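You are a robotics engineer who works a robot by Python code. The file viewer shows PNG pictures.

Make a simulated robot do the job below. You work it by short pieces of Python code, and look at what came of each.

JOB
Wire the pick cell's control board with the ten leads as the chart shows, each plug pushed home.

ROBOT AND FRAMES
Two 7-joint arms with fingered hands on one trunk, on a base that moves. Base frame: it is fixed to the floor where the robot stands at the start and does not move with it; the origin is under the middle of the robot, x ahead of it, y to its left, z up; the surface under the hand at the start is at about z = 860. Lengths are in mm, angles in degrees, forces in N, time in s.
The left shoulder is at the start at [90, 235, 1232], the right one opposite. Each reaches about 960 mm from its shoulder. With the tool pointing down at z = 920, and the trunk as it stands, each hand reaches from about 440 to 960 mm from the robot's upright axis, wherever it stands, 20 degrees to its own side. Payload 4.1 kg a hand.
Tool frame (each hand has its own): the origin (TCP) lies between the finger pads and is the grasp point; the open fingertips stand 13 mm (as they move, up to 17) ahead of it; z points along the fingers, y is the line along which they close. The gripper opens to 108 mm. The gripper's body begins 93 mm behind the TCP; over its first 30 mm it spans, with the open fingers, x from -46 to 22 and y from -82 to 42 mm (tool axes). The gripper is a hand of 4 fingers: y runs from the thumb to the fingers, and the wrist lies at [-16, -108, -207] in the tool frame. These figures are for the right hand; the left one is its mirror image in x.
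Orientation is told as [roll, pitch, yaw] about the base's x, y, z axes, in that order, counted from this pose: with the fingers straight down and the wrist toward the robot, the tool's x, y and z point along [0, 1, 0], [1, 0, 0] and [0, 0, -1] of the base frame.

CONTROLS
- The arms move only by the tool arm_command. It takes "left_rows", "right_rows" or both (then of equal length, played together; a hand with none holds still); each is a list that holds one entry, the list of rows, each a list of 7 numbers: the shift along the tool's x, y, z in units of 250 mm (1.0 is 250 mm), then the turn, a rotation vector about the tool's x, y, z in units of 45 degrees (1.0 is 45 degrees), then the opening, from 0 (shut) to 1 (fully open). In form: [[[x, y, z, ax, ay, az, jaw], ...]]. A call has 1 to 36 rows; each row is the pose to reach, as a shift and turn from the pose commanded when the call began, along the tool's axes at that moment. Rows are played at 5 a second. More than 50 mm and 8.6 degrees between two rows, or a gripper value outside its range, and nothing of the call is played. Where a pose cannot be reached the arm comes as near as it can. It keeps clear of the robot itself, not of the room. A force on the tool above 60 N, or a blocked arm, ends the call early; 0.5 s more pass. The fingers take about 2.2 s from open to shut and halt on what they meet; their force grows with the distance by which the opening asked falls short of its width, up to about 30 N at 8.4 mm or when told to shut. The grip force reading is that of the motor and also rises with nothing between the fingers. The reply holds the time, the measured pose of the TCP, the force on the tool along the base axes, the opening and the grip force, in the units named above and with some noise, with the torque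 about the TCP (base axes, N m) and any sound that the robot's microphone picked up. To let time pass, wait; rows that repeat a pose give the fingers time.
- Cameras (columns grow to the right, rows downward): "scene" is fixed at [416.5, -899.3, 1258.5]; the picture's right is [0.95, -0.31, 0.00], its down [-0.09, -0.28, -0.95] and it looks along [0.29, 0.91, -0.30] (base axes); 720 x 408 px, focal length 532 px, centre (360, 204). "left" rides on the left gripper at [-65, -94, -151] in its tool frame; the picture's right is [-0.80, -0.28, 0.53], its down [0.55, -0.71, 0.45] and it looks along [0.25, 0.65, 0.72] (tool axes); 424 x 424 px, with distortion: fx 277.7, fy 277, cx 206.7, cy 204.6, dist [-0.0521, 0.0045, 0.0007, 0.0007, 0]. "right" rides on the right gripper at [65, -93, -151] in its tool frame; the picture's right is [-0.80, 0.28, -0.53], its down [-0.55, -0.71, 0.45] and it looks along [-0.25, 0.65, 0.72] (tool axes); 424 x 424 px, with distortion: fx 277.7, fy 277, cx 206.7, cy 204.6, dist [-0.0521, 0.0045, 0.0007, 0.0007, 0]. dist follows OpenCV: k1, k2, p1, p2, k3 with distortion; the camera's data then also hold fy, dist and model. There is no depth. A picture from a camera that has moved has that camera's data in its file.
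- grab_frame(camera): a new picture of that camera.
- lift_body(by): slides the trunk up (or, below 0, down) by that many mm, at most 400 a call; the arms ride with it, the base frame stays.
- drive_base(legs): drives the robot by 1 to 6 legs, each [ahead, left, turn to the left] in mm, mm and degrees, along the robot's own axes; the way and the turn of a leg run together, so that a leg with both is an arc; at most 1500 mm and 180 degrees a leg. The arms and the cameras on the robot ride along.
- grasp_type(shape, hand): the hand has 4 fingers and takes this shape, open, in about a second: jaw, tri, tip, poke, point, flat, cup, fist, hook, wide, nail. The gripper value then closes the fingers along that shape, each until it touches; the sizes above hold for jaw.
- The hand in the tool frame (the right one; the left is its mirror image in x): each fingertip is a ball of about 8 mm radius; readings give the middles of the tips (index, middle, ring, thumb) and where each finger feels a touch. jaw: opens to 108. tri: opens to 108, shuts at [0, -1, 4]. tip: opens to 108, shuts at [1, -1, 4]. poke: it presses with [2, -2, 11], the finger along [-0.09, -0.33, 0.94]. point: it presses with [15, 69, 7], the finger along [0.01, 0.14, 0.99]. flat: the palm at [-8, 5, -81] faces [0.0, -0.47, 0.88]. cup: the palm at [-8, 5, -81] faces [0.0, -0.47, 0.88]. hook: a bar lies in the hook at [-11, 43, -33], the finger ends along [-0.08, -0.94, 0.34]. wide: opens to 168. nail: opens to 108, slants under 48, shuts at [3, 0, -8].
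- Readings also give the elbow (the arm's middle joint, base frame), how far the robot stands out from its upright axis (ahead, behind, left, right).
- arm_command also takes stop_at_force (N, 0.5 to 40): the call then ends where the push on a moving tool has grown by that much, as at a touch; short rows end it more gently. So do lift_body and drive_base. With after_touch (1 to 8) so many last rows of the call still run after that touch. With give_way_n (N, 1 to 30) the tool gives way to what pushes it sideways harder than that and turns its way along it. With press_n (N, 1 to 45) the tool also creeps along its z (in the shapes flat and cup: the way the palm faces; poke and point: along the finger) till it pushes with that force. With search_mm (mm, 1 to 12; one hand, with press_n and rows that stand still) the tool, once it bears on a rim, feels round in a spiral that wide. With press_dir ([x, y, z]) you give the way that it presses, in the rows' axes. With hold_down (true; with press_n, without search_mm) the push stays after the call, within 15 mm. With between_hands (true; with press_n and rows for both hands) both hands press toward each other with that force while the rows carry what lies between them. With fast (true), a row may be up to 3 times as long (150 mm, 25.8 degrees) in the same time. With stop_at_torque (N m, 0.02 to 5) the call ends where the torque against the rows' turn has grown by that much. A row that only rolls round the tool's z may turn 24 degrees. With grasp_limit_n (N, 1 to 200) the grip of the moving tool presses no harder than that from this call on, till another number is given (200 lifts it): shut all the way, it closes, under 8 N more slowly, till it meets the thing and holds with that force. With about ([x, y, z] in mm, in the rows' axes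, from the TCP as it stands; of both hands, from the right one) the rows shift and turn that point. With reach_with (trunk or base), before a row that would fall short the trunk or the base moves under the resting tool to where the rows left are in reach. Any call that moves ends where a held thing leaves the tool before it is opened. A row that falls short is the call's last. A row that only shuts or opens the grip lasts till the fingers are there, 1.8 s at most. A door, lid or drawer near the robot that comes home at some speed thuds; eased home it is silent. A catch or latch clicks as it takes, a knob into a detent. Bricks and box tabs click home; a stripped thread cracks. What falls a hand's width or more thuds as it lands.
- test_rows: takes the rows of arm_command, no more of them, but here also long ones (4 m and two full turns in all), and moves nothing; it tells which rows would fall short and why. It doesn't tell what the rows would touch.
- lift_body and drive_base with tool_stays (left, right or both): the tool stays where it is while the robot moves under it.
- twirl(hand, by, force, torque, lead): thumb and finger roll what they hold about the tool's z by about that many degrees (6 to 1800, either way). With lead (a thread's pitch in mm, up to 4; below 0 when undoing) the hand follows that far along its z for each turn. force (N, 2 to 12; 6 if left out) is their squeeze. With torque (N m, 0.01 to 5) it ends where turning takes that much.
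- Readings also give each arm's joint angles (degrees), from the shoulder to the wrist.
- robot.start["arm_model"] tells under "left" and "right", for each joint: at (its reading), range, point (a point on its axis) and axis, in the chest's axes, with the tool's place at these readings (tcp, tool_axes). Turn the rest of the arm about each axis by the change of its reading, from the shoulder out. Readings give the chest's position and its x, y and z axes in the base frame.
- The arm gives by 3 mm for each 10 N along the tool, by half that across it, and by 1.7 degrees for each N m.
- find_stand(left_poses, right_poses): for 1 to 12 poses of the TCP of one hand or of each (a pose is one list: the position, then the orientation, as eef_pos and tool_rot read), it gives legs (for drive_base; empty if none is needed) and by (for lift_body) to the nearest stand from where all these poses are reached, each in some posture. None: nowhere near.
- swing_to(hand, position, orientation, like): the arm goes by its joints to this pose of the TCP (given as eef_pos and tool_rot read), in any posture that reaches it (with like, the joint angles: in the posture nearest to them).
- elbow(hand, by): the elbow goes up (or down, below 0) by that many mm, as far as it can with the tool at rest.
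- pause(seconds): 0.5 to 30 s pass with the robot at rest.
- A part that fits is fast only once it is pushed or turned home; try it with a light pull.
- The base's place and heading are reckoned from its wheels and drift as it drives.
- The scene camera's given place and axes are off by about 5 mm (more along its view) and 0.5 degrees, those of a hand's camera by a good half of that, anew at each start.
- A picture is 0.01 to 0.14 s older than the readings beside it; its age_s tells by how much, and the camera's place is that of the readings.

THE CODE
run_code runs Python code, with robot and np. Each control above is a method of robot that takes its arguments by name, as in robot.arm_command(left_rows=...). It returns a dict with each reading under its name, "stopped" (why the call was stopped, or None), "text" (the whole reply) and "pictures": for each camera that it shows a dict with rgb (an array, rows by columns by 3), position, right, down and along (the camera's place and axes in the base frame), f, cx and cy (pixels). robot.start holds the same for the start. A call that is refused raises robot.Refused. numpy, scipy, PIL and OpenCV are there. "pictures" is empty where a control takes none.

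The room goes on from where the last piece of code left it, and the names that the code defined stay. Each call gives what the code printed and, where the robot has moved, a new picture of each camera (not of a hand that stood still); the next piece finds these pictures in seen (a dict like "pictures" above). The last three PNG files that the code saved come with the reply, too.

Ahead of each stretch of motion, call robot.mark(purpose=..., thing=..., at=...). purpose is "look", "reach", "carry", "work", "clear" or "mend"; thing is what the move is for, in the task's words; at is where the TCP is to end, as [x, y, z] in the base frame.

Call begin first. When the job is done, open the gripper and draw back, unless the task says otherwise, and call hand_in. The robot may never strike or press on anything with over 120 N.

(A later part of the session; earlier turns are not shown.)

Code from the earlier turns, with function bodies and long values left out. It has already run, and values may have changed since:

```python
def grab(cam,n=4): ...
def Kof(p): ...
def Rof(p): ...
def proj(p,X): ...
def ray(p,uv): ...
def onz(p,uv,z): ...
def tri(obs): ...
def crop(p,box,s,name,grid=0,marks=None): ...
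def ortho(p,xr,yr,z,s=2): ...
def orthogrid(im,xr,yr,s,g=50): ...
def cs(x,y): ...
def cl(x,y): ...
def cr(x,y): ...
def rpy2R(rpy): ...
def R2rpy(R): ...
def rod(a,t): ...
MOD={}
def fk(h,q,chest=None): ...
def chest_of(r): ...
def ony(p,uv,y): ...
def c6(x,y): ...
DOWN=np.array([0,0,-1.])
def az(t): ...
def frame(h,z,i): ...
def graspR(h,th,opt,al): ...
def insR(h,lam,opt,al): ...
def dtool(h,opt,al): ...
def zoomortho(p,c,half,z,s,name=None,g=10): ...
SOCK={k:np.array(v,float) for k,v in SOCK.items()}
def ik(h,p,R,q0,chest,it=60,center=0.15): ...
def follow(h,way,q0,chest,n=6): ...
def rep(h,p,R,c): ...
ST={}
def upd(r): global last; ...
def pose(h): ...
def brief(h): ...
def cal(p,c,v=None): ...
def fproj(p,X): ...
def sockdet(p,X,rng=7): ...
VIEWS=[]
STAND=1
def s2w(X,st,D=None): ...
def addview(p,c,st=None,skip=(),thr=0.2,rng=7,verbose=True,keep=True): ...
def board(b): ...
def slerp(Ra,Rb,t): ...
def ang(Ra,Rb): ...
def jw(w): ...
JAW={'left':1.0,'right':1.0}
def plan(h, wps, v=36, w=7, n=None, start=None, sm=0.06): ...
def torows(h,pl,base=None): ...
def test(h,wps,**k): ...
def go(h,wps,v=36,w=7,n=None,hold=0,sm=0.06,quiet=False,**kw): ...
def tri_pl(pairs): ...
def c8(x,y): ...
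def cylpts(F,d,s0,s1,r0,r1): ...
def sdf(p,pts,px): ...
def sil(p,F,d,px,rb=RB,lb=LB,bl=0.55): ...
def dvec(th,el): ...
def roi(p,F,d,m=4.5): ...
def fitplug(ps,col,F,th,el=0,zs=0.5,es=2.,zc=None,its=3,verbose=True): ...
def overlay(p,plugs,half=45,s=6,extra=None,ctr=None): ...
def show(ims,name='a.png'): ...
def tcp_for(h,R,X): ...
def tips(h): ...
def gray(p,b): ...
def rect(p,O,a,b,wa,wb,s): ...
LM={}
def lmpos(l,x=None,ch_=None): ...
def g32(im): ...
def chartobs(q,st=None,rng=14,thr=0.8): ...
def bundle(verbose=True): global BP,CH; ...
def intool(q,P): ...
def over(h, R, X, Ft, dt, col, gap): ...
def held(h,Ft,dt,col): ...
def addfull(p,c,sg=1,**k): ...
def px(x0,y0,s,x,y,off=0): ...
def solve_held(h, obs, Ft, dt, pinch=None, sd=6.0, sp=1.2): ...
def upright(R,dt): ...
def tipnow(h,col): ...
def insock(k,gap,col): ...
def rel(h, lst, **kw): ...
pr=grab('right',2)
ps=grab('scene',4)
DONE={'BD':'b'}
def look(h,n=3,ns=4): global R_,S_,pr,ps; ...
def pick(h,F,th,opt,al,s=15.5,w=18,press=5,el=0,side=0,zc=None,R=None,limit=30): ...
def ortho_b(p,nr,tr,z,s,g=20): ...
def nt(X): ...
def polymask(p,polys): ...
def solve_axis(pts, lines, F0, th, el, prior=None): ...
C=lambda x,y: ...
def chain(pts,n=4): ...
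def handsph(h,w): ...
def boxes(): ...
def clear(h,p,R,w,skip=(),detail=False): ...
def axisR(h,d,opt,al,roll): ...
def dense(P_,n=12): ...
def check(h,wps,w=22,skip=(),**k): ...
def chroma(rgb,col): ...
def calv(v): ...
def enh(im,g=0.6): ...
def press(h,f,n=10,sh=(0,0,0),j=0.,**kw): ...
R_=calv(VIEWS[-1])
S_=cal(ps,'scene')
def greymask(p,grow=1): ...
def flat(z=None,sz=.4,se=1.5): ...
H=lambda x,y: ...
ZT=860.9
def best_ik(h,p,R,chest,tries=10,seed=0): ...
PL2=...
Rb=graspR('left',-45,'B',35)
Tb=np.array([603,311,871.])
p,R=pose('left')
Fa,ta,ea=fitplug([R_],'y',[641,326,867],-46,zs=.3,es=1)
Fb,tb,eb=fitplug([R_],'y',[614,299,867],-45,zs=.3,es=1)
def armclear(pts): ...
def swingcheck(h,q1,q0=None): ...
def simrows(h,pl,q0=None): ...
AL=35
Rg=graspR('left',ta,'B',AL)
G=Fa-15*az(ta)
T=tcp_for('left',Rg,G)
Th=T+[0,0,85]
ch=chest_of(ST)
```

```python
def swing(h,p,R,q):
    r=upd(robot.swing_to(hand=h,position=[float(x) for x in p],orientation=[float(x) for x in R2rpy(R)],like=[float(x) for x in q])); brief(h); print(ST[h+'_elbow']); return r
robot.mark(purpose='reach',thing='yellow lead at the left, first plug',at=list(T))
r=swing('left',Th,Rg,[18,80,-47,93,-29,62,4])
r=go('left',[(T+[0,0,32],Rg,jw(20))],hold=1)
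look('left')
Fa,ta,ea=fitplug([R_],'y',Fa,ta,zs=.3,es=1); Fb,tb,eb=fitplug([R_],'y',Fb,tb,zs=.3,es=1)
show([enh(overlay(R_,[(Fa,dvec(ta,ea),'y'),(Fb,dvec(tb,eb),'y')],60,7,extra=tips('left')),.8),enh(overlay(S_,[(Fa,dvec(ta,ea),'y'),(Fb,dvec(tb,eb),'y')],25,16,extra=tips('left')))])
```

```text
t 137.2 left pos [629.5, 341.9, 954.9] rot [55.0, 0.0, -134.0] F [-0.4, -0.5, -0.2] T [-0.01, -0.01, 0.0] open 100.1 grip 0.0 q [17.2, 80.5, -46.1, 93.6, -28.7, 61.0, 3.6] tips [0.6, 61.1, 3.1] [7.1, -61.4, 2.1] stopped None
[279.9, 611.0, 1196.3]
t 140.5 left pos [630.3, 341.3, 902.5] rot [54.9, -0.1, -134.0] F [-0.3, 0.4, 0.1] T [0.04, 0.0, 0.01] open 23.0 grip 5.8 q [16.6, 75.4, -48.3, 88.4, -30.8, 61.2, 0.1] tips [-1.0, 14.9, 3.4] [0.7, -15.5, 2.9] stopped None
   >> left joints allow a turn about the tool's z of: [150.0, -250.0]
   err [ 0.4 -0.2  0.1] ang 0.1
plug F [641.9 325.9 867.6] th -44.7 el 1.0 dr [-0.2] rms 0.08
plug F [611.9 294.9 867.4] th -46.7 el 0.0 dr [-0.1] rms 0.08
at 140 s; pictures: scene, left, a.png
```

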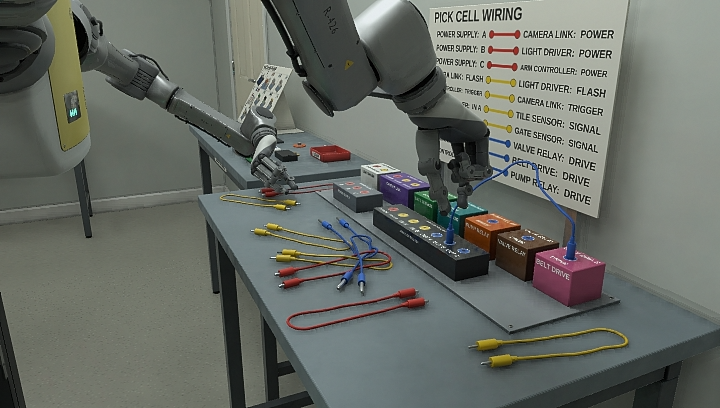

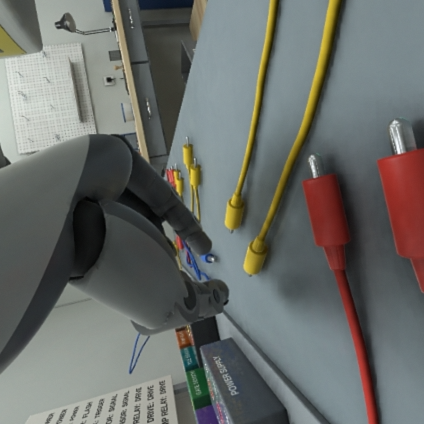

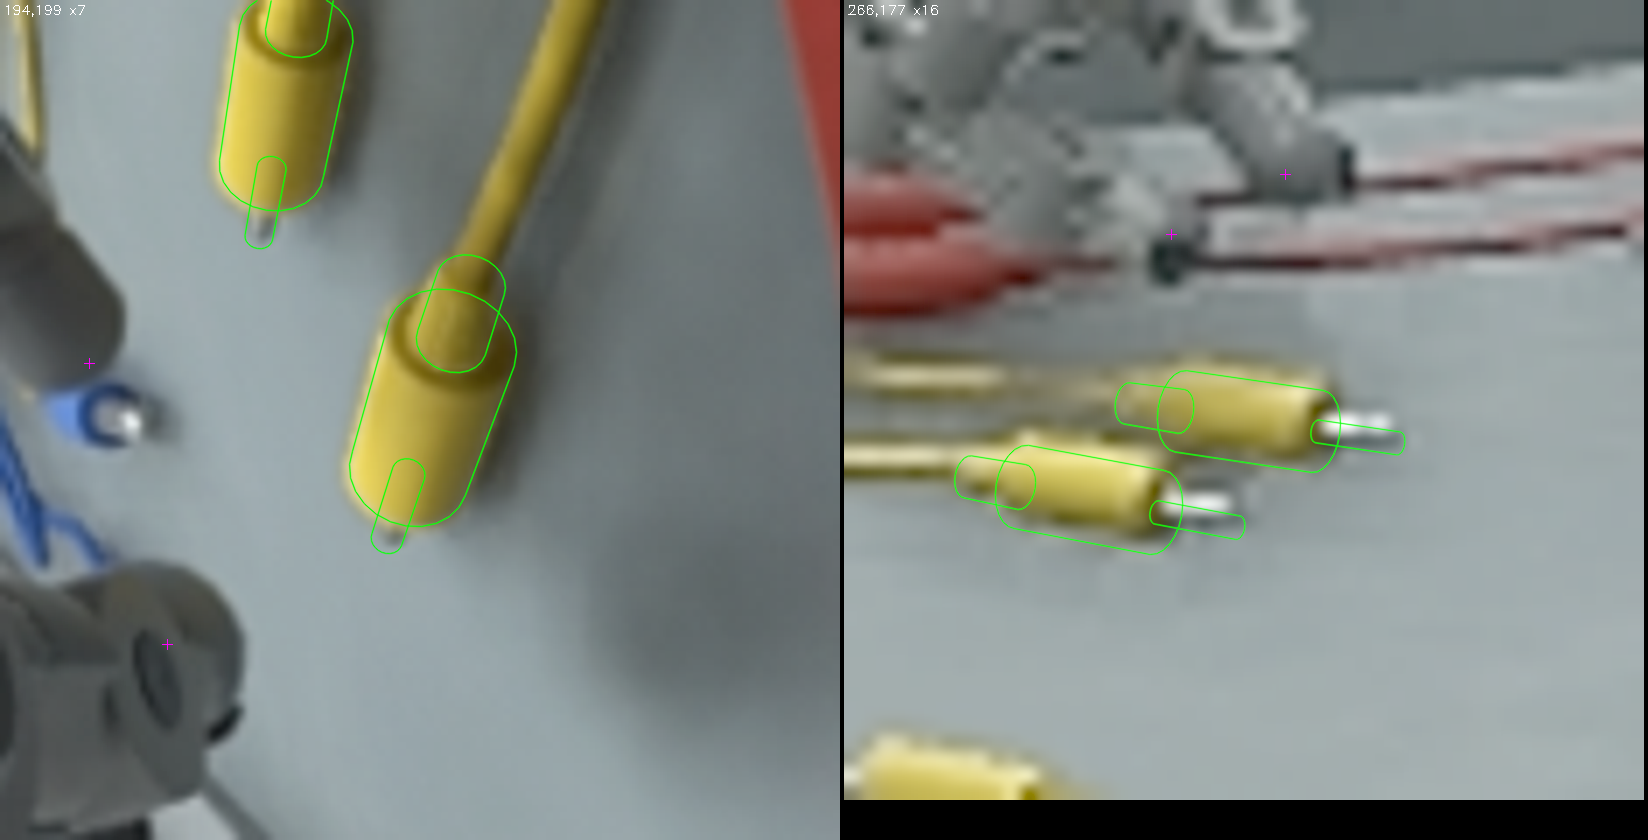

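```python
def addplugs(vs,plugs,tag):
    for i,(F,th,col) in enumerate(plugs):
        nm='%s%d'%(tag,i); LM[nm]=dict(kind='free',x=np.array(F)-12.5*az(th))
        for v in vs:
            q=calv(v) if v['cam']!='scene' else S_
            Ff,t,e=fitplug([q],col,np.array(F,float),th,zs=.3,es=1,verbose=False); v['obs'][nm]=fproj(q,Ff-12.5*dvec(t,e))[0]
vprev=VIEWS[-1]; VIEWS.append(dict(cam='left',p=pr,stand=STAND,obs={}))
addplugs([vprev,VIEWS[-1],VIEWS[0]],[(Fa,ta,'y'),(Fb,tb,'y')],'y1_')
bundle(); print(LM['y1_0']['x'],LM['y1_1']['x'])
R_=calv(VIEWS[-1]); S_=cal(ps,'scene')
Fa,ta,ea=fitplug([R_,calv(vprev)],'y',Fa,ta,zs=3,es=1)
```

```text
board [  7.63 817.41 922.32 906.83 926.87  41.99] sd [0.05 0.36 0.4  0.4  0.41 0.04] chart [   7.61 1030.45]
scene [ 0.34  0.4   0.16  2.41 -3.58  0.21] sd [0.04 0.05 0.05 1.04 0.89 1.02]
left [ 0.32 -0.1  -0.09  1.93 -2.86  3.15] sd [0.07 0.07 0.06 0.69 0.5  0.57]
right [ 0.2  -0.21 -0.02 -1.01  2.33 -2.56] sd [0.05 0.04 0.04 0.34 0.29 0.5 ]
drift {0: array([ 0.16, -0.27,  0.01]), 1: array([0., 0., 0.])} rms [0.13 0.04 0.05 0.09 0.1  0.09 0.09 0.03 0.05 0.07 0.06 0.07 0.05 0.06 0.06 0.09 0.11]
dv max [(0.03, 0.2), (0.04, 0.3), (0.12, 0.5), (0.14, 0.5), (0.08, 0.5), (0.02, 0.4), (0.05, 0.1), (0.04, 0.2), (0.03, 0.5), (0.08, 0.3), (0.02, 1.0), (0.1, 0.3), (0.07, 0.1), (0.03, 0.6), (0.02, 0.1), (0.02, 0.2)]
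[632.8 337.8 868.7] [603.6 308.1 869. ]
plug F [641.8 329.  869. ] th -44.9 el 0.9 dr [-0.3  0.1] rms 0.08
at 140 s; pictures: none, as the robot has not moved
```

```python
PC={'right':np.array([0.8,-0.7,3.4]),'left':np.array([-0.5,-0.4,3.2])}
def pick(h,F,th,opt,al,s=15.5,w=19,press_f=4,el=0,side=0,zc=None,R=None,limit=30):
    Rg=graspR(h,th,opt,al) if R is None else R
    G=np.array(F,float)-s*dvec(th,el)+Rg[:,1]*side; G[2]=(ZT+8) if zc is None else zc
    T=tcp_for(h,Rg,G)
    go(h,[(T+[0,0,14],Rg,jw(w)),(T,Rg,jw(w))],v=9,w=3,quiet=True,stop_at_force=6)
    print('down',pose(h)[0]-T,ST[h+'_ft_force'],ST['stopped'])
    dn=[float(a) for a in Rg.T@DOWN]
    r=upd(robot.arm_command(**{h+'_rows':[[[0,0,0,0,0,0,jw(w)]]*2+[[0,0,0,0,0,0,0.]]*6]},press_n=press_f,press_dir=dn,grasp_limit_n=limit)); JAW[h]=0
    brief(h); print('rel T',pose(h)[0]-T,'tips',tips(h).ravel())
    return T
Fa=np.array([642.2,329,868.]); ta=-44.7
T=pick('left',Fa,ta,'B',35)
look('left',2,3)
show([enh(overlay(R_,[(Fa,az(ta),'y')],35,12,extra=tips('left')),.7),enh(overlay(S_,[(Fa,az(ta),'y')],25,16,extra=tips('left')))])
```

```text
down [ 0.4 -0.1  0.7] [-0.7, -0.1, -0.4] None
t 145.2 left pos [629.8, 340.9, 871.9] rot [55.2, -0.1, -134.7] F [-1.3, -1.5, 5.1] T [-0.11, 0.01, -0.03] open 5.1 grip 30.0 q [16.5, 71.9, -49.6, 84.2, -31.8, 62.4, -2.9] tips [-2.8, 9.7, 4.9] [0.5, -12.1, 3.1] stopped None
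   >> left_touch: [[-2.9, 7.4, 6.8], -, -, [-0.8, -6.6, 3.6]]
   >> left joints allow a turn about the tool's z of: [150.0, -290.0]
rel T [ 0.6 -0.4  0.8] tips [624.7 332.3 866.8 640.3 347.5 870.5]
at 145 s; pictures: scene, left, a.png
```

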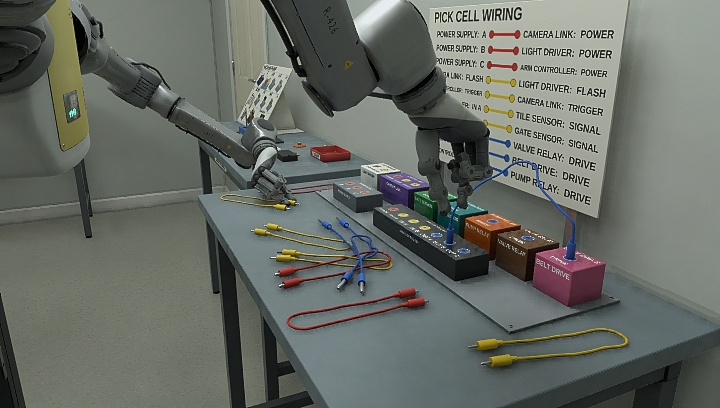

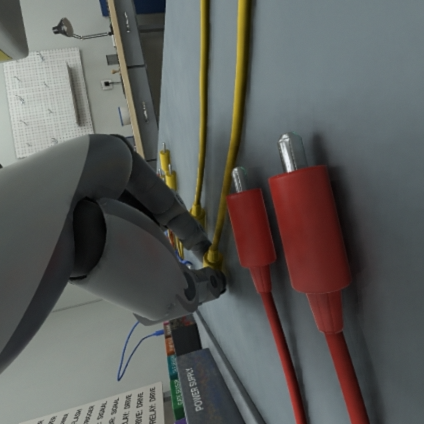

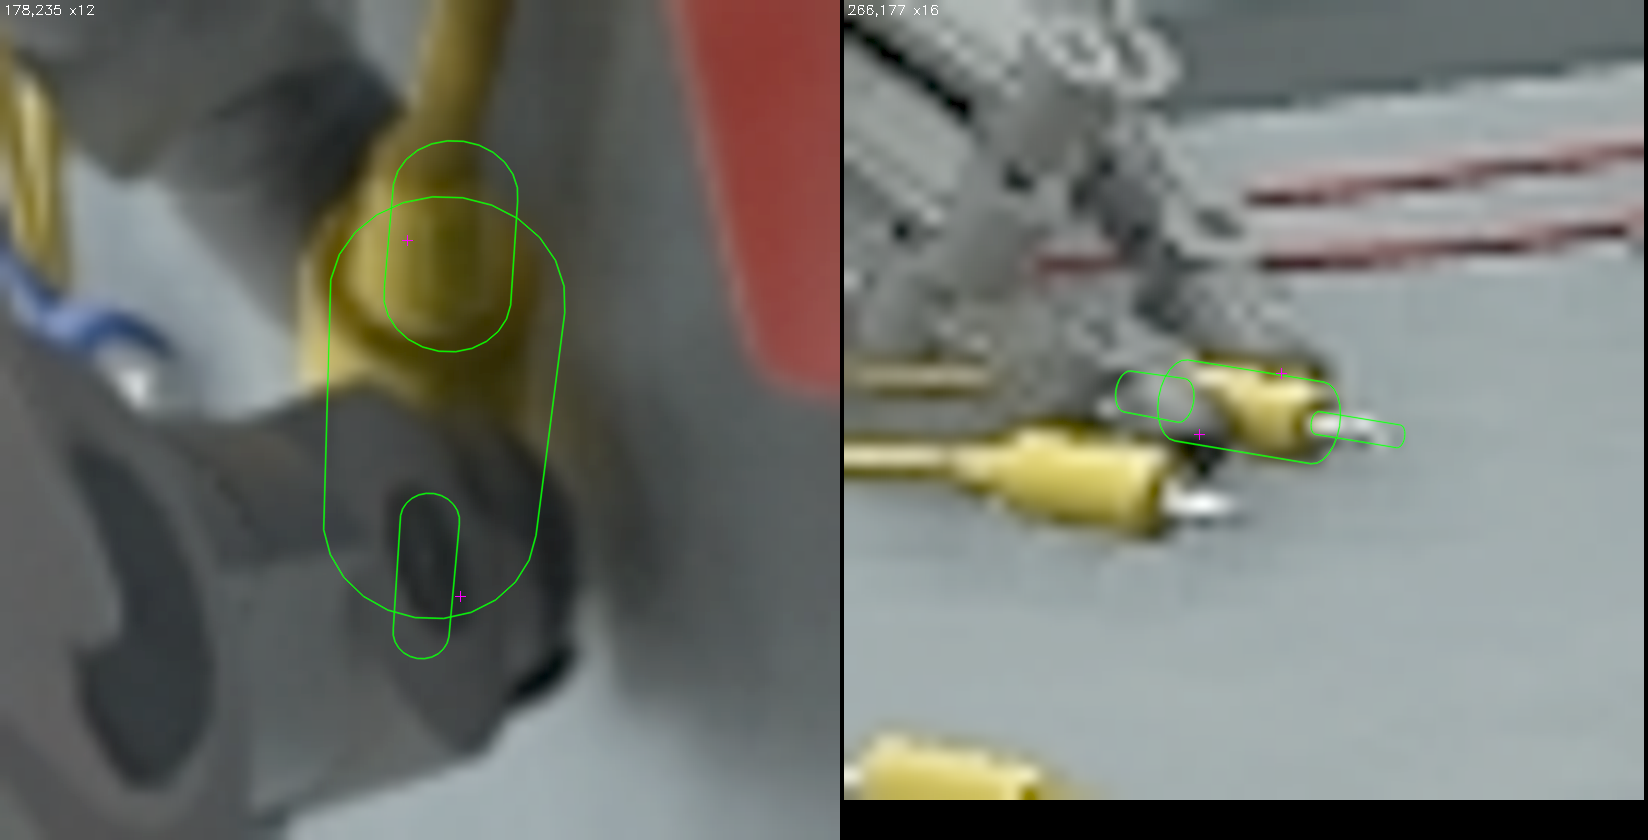

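```python
p,R=pose('left'); Ft=R.T@(Fa+[0,0,1]-p); dt=R.T@az(ta); print(Ft,dt*100)
robot.mark(purpose='carry',thing='yellow lead, first plug, to LIGHT DRIVER: FLASH',at=list(SOCK['LF']+[0,0,30]))
r=rel('left',[([0,0,8],0),([0,0,18],0),([2,0,32],0),([6,0,50],0)]); brief('left')
look('left',2,3)
show([enh(overlay(R_,held('left',Ft,dt,'y'),35,12,extra=tips('left')),.7),enh(overlay(S_,held('left',Ft,dt,'y'),25,16,extra=tips('left')))])
```

```text
[ 7.4 -0.3 15.8] [57.1  0.  82.1]
t 146.6 left pos [636.1, 341.0, 920.1] rot [54.8, 0.2, -134.6] F [0.0, -0.3, -0.7] T [0.0, -0.01, -0.03] open 5.0 grip 13.6 q [17.8, 76.3, -47.7, 89.0, -30.9, 62.2, 1.6] tips [-1.0, 9.0, 5.8] [0.1, -14.1, 3.3] stopped None
   >> left_touch: [[-0.8, 5.0, 5.5], -, -, [-1.0, -8.0, 3.9]]
   >> left joints allow a turn about the tool's z of: [160.0, -240.0]
at 147 s; pictures: scene, left, a.png
```

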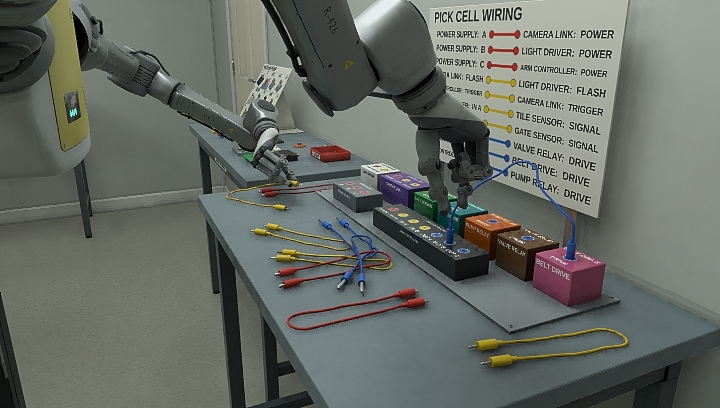

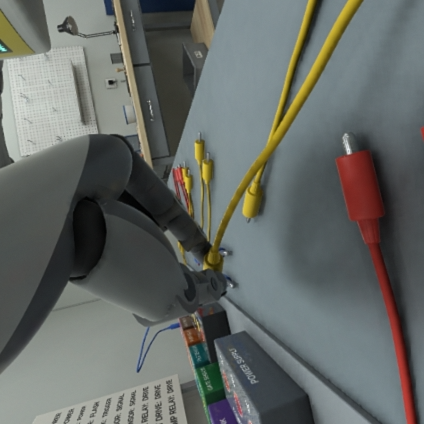

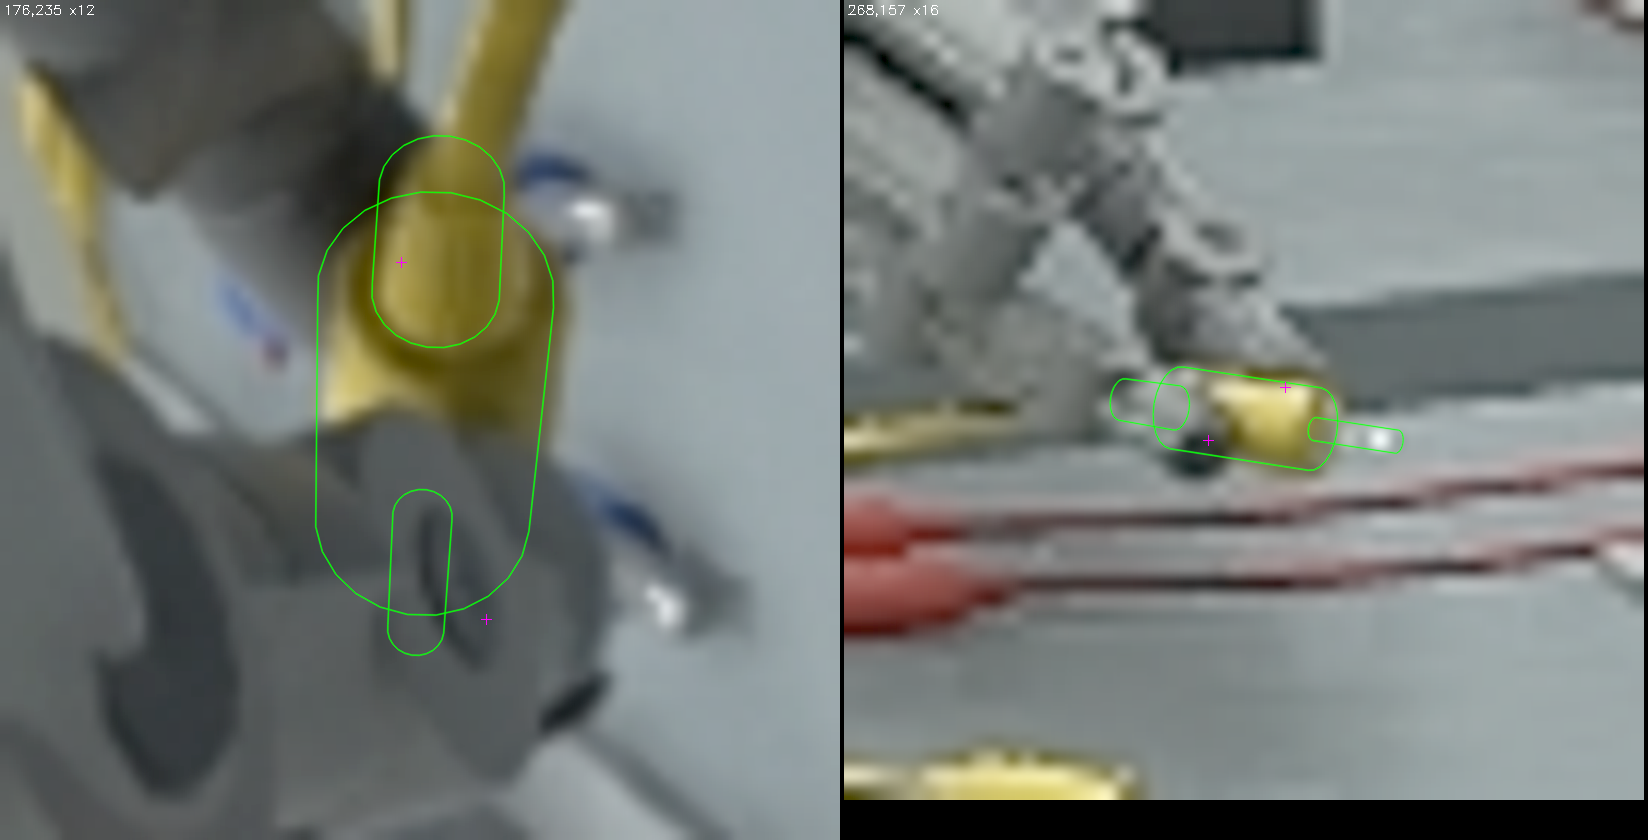

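```python
r=rel('left',[([0,0,0],0),([0,0,0],0)],grasp_limit_n=200); brief('left')
look('left',2,3)
show([enh(overlay(R_,held('left',Ft,dt,'y'),35,12,extra=tips('left')),.7),enh(overlay(S_,held('left',Ft,dt,'y'),25,16,extra=tips('left')))])
```

```text
t 147.6 left pos [636.5, 340.9, 920.0] rot [54.9, 0.1, -134.6] F [-0.2, 0.1, -0.5] T [0.0, 0.0, 0.03] open 6.3 grip 13.2 q [17.8, 76.2, -47.7, 88.9, -30.9, 62.2, 1.5] tips [-1.0, 9.0, 5.8] [0.1, -14.1, 3.3] stopped None
   >> left_touch: [[-2.2, 3.6, 5.8], -, -, [-1.0, -7.9, 4.0]]
   >> left joints allow a turn about the tool's z of: [160.0, -240.0]
at 148 s; pictures: scene, a.png
```

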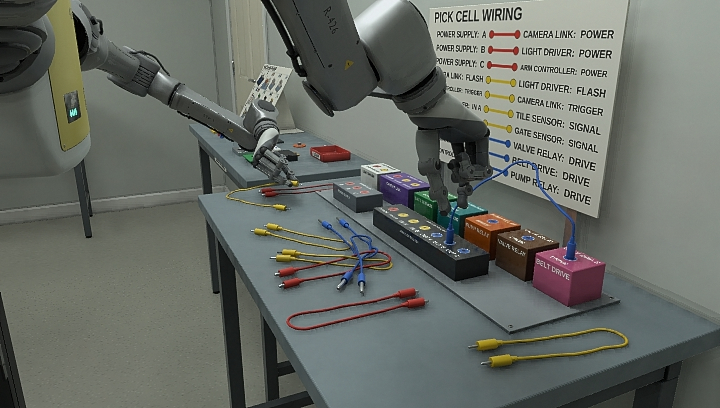

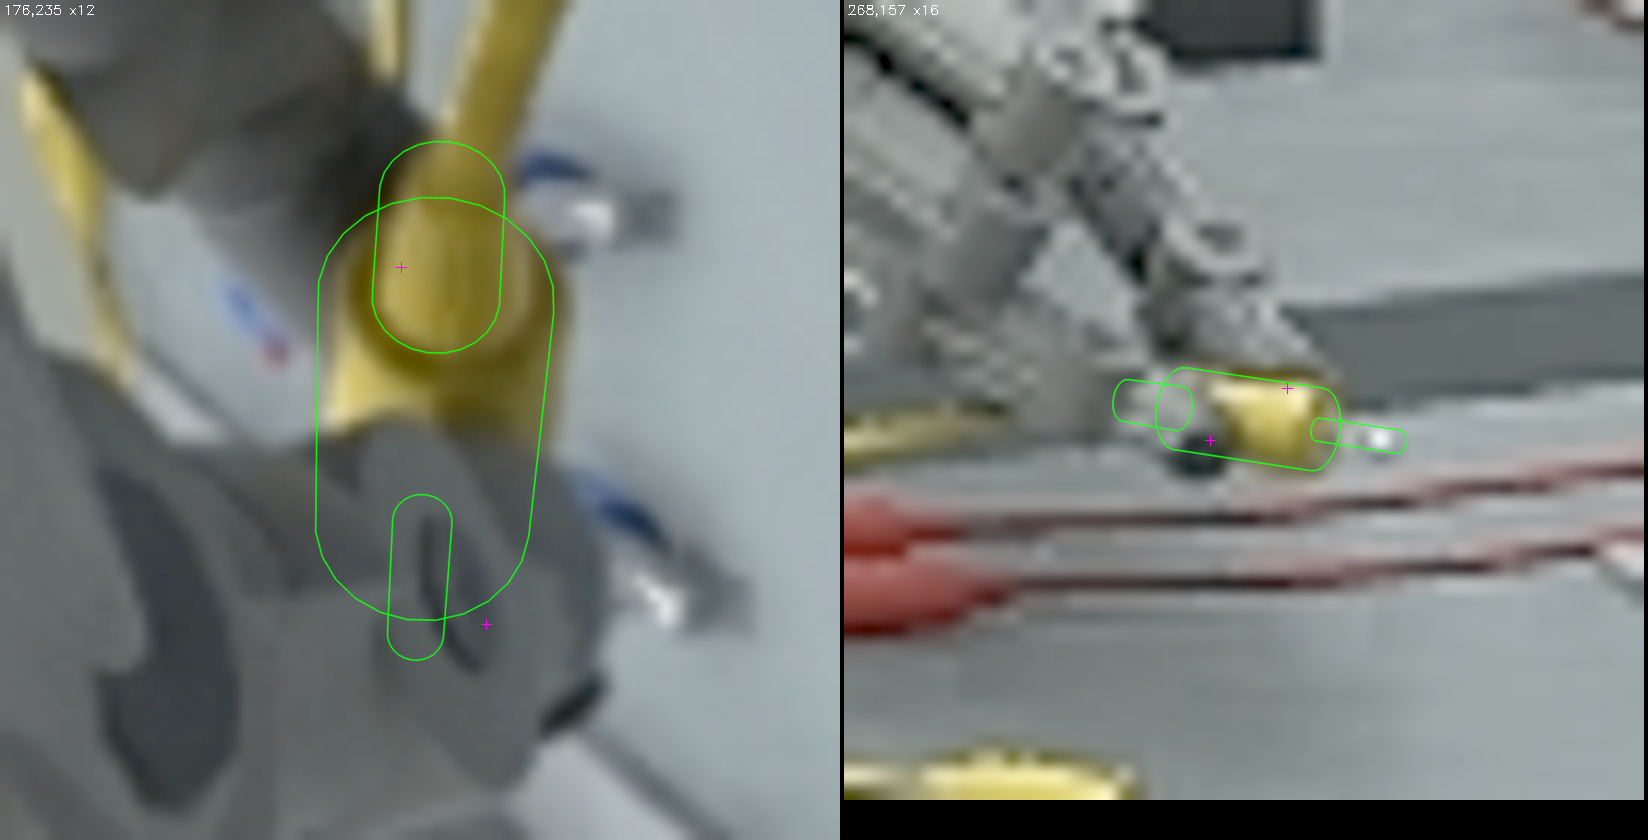

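```python
r=rel('left',[([0,0,0],jw(3.6))]); brief('left')
r=rel('left',[([0,0,0],0),([0,0,0],0)]); brief('left')
look('left',2,3)
show([enh(overlay(R_,held('left',Ft,dt,'y'),35,12,extra=tips('left')),.7),enh(overlay(S_,held('left',Ft,dt,'y'),25,16,extra=tips('left')))])
```

```text
t 148.3 left pos [636.5, 340.9, 920.0] rot [54.9, 0.1, -134.6] F [-0.9, 0.2, 0.5] T [-0.01, -0.01, -0.02] open 5.5 grip 4.2 q [17.8, 76.2, -47.7, 88.9, -30.9, 62.2, 1.5] tips [-1.0, 9.0, 5.8] [0.1, -14.1, 3.3] stopped None
   >> left_touch: [[-1.0, 4.0, 5.4], -, -, [-1.5, -8.1, 3.5]]
   >> left joints allow a turn about the tool's z of: [160.0, -240.0]
t 149.3 left pos [636.5, 340.9, 920.0] rot [54.9, 0.1, -134.6] F [-0.2, 0.5, -0.7] T [0.0, 0.01, 0.02] open 6.3 grip 13.4 q [17.8, 76.2, -47.7, 88.9, -30.9, 62.2, 1.5] tips [-1.8, 9.6, 5.0] [-0.6, -13.0, 3.1] stopped None
   >> left_touch: [[-0.9, 5.4, 4.4], -, -, [-0.2, -6.5, 4.5]]
   >> left joints allow a turn about the tool's z of: [160.0, -240.0]
at 150 s; pictures: scene, a.png
```

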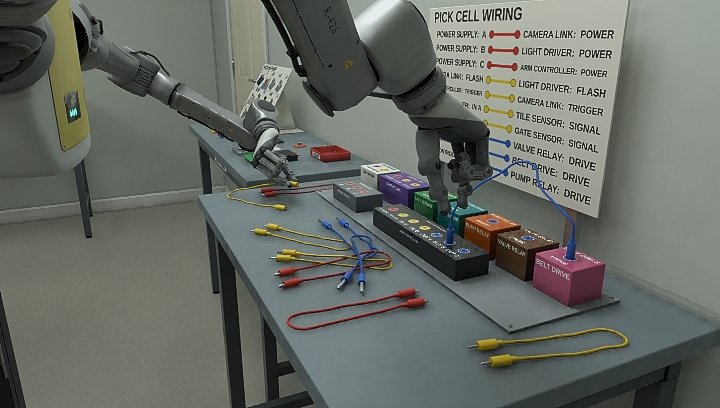

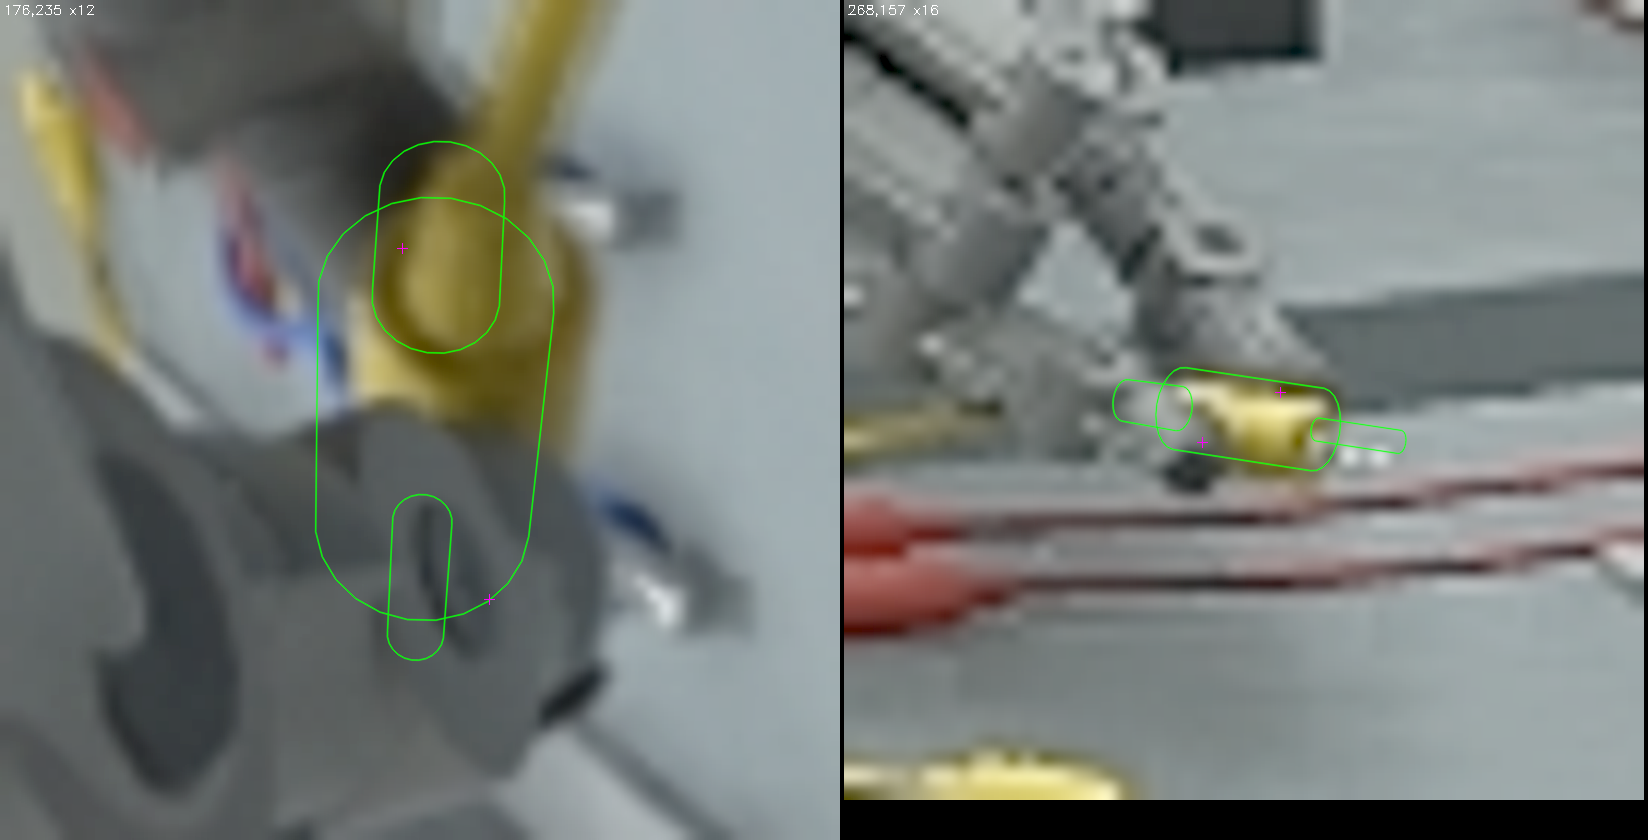

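```python
robot.mark(purpose='mend',thing='yellow plug: grip it anew',at=list(T))
p,R=pose('left')
r=rel('left',[([0,0,-14],0),([0,0,-30],0),([0,0,-41],0),([0,0,-45.5],0),([0,0,-46],0),([0,0,-46],jw(19))],grasp_limit_n=30); brief('left')
look('left',2,3)
Fa=pose('left')[0]+pose('left')[1]@Ft; Fa[2]=868
Fa,ta,ea=fitplug([polymask(R_,[[(170,283),(208,283),(216,280),(232,285),(232,320),(170,320)]]),S_],'y',Fa,ta,zs=.5,es=1,zc=868.3)
show([enh(overlay(R_,[(Fa,az(ta),'y')],35,12,extra=tips('left')),.7),enh(overlay(S_,[(Fa,az(ta),'y')],25,16,extra=tips('left')))])
```

```text
t 152.6 left pos [633.8, 341.5, 873.5] rot [54.9, 0.1, -134.6] F [-0.6, 0.3, 0.2] T [0.01, -0.01, -0.03] open 22.4 grip 0.0 q [17.2, 71.7, -49.4, 83.7, -32.4, 62.6, -2.0] tips [-0.6, 17.5, 4.2] [1.1, -17.7, 2.6] stopped None
   >> left joints allow a turn about the tool's z of: [150.0, -250.0]
plug F [646.  330.1 867.9] th -49.4 el 1.7 dr [-0.7 -1.3] rms 0.20
at 153 s; pictures: scene, left, a.png
```

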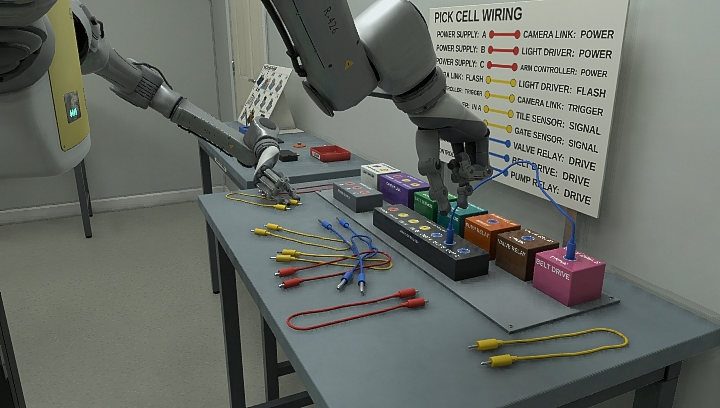

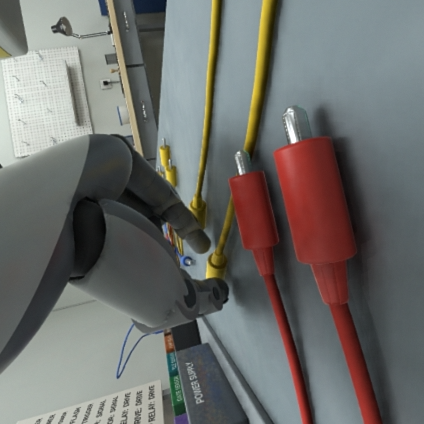

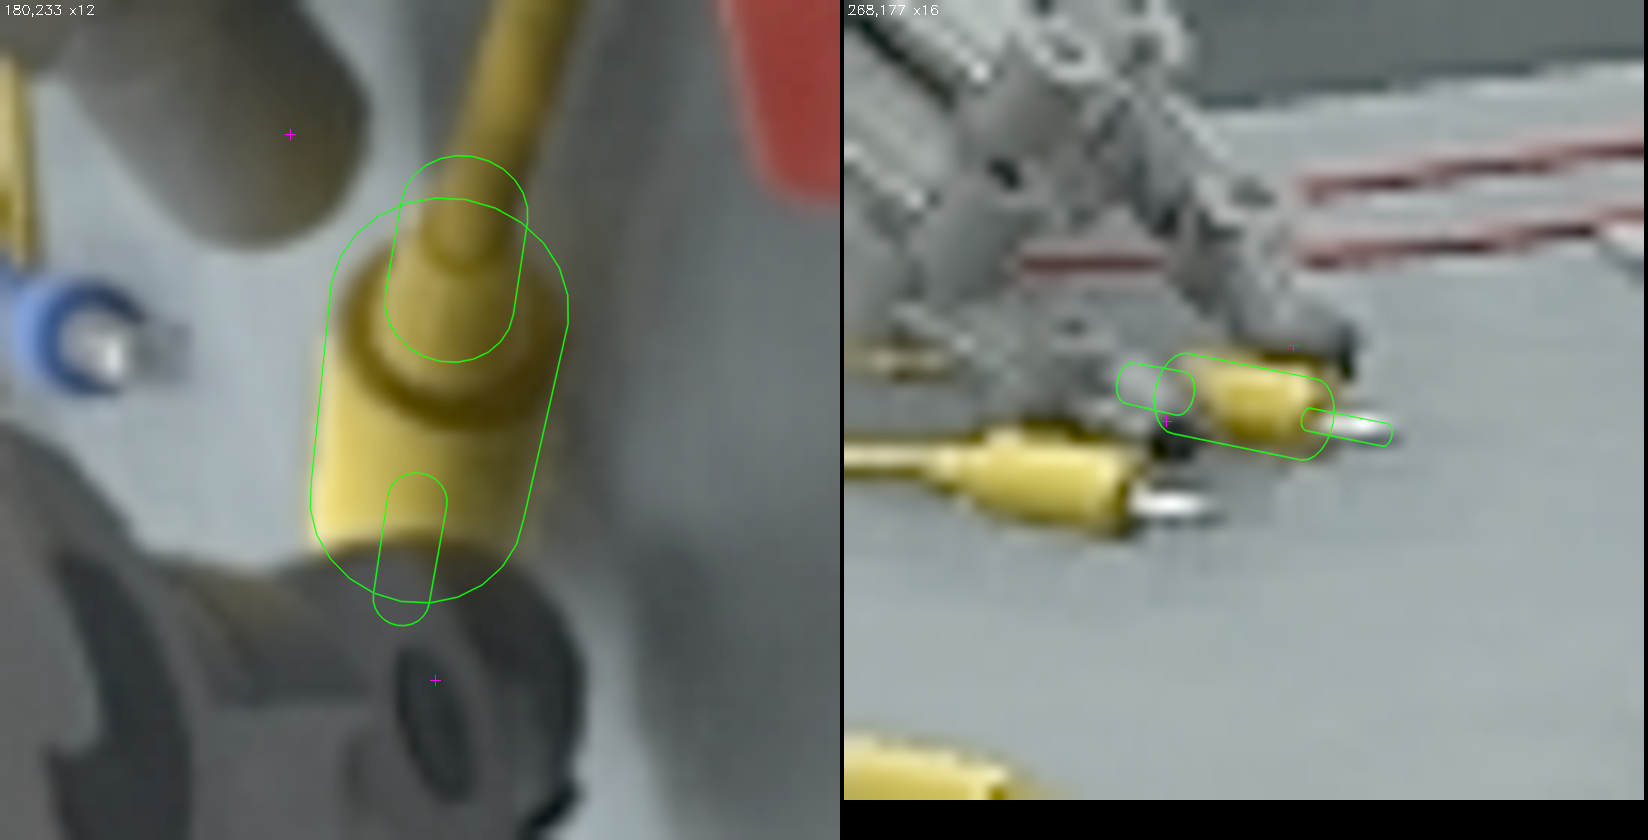

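```python
sh=az(-45)*1.0+[0,0,-0.8]
r=rel('left',[(sh,jw(19)),(sh,jw(19))]); brief('left')
r=rel('left',[([0,0,0],0),([0,0,0],0)]); brief('left'); print(tips('left').ravel())
look('left',2,3); i1=enh(overlay(R_,held('left',Ft,dt,'y'),35,12,extra=tips('left')),.7)
robot.mark(purpose='carry',thing='yellow lead, first plug, to LIGHT DRIVER: FLASH',at=list(SOCK['LF']+[0,0,30]))
r=rel('left',[([0,0,2],0),([0,0,5],0),([0,0,11],0),([2,0,20],0),([6,0,32],0)]); brief('left')
look('left',2,3)
show([i1,enh(overlay(R_,held('left',Ft,dt,'y'),35,12,extra=tips('left')),.7)])
```

```text
t 153.1 left pos [634.7, 340.4, 872.7] rot [54.9, 0.0, -134.6] F [-0.4, 0.5, 0.0] T [0.02, 0.01, -0.01] open 21.7 grip 0.1 q [17.3, 71.5, -49.5, 83.5, -32.4, 62.7, -2.1] tips [-0.4, 17.2, 4.0] [1.1, -17.7, 2.6] stopped None
   >> left joints allow a turn about the tool's z of: [150.0, -250.0]
t 154.8 left pos [637.1, 340.8, 873.9] rot [55.2, 0.1, -134.6] F [0.3, -0.3, 6.6] T [-0.06, -0.04, -0.04] open 8.3 grip 30.1 q [17.3, 71.5, -49.5, 83.5, -32.4, 62.7, -2.1] tips [-1.5, 10.4, 3.7] [-0.8, -9.6, 2.8] stopped None
   >> left_touch: [[-2.9, 7.5, 5.2], -, -, [-2.9, -3.6, 3.6]]
   >> left joints allow a turn about the tool's z of: [150.0, -250.0]
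[631.4 331.9 870.5 645.2 346.3 871.7]
t 156.5 left pos [636.8, 341.3, 889.9] rot [55.0, 0.0, -134.5] F [-0.8, -0.5, -0.5] T [0.0, 0.0, 0.01] open 4.5 grip 29.6 q [17.5, 73.0, -48.7, 85.5, -32.1, 62.5, -0.5] tips [-2.4, 5.4, 3.8] [-2.8, -1.2, 0.7] stopped stopped in row 5 (left hand): the held thing left the tool; the commanded pose is now the measured one
   >> left joints allow a turn about the tool's z of: [150.0, -250.0]
   >> stopped in row 5 (left hand): the held thing left the tool; the commanded pose is now the measured one
at 157 s; pictures: scene, left, a.png
```

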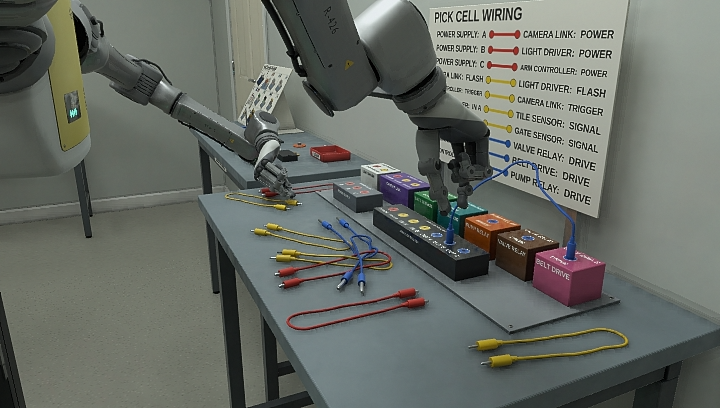

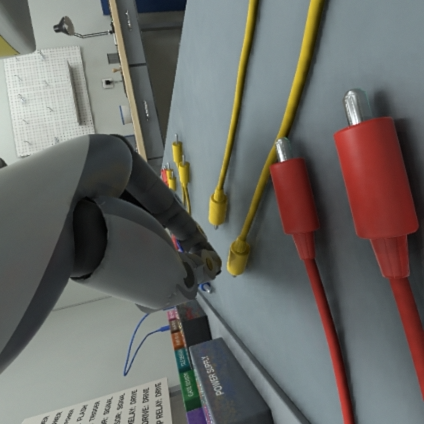

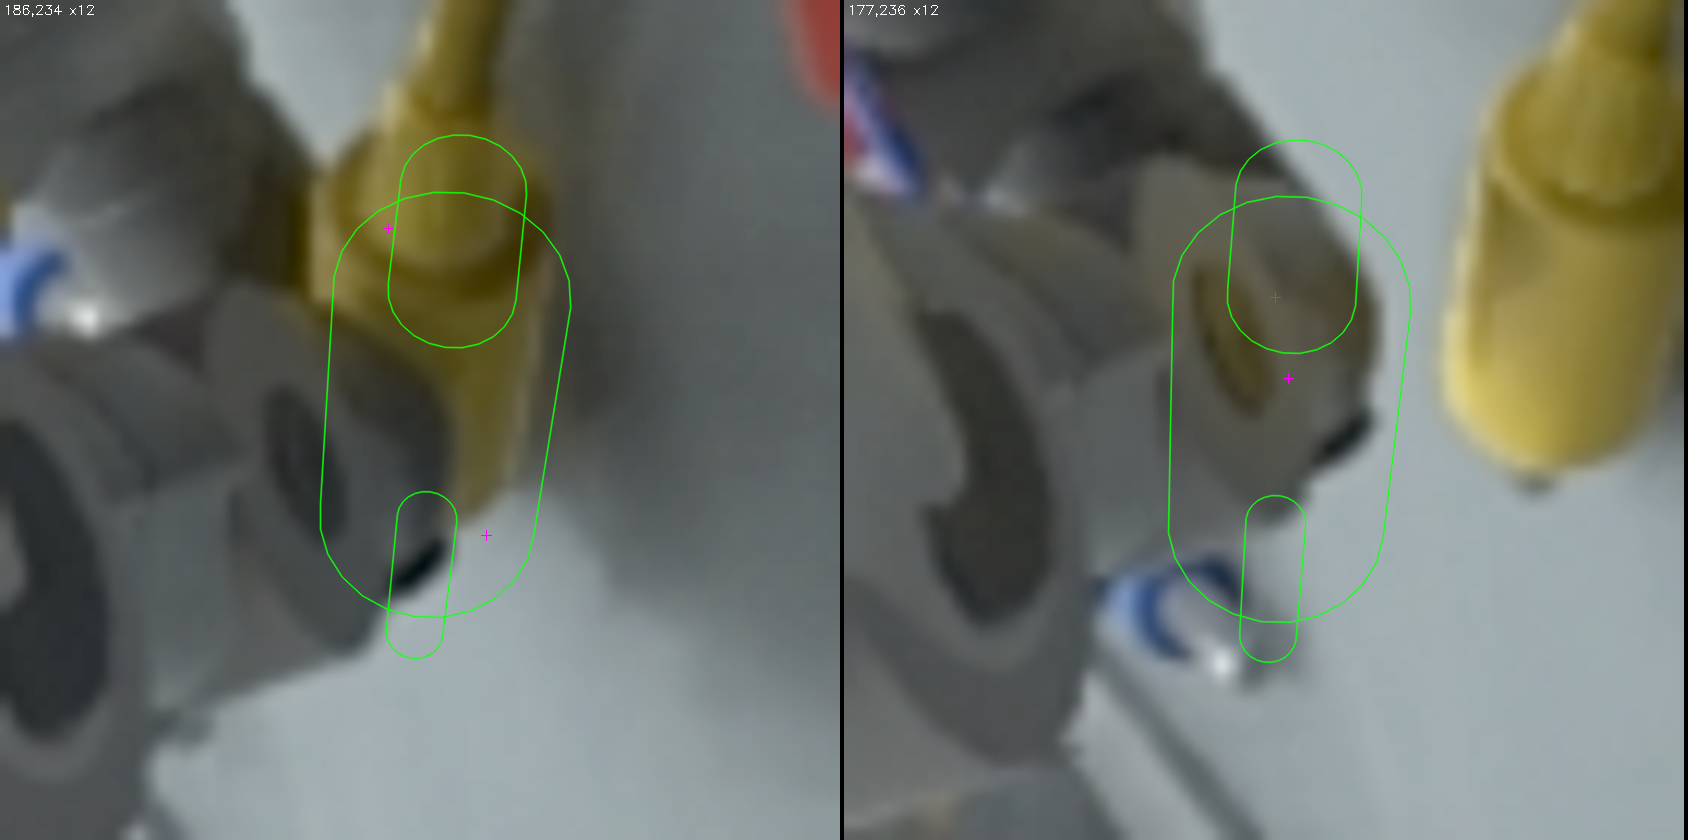

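```python
g=onz(R_,[(236,268)],868.3)[0]
Fa,ta,ea=fitplug([R_,S_],'y',g,-45,zs=.5,es=1,zc=868.3)
Fa2,ta2,ea2=fitplug([R_],'y',Fa,ta,zs=.3,es=1,zc=868.5)
show([enh(overlay(R_,[(Fa,az(ta),'y')],35,12,extra=tips('left')),.7),enh(overlay(S_,[(Fa,az(ta),'y')],25,16,extra=tips('left')))])
```

```text
plug F [645.1 327.9 868.4] th -46.1 el 0.9 dr [-0.3 -0.6] rms 0.10
plug F [644.5 329.6 868.8] th -46.5 el 0.6 dr [-0.3] rms 0.08
at 157 s; pictures: a.png
```

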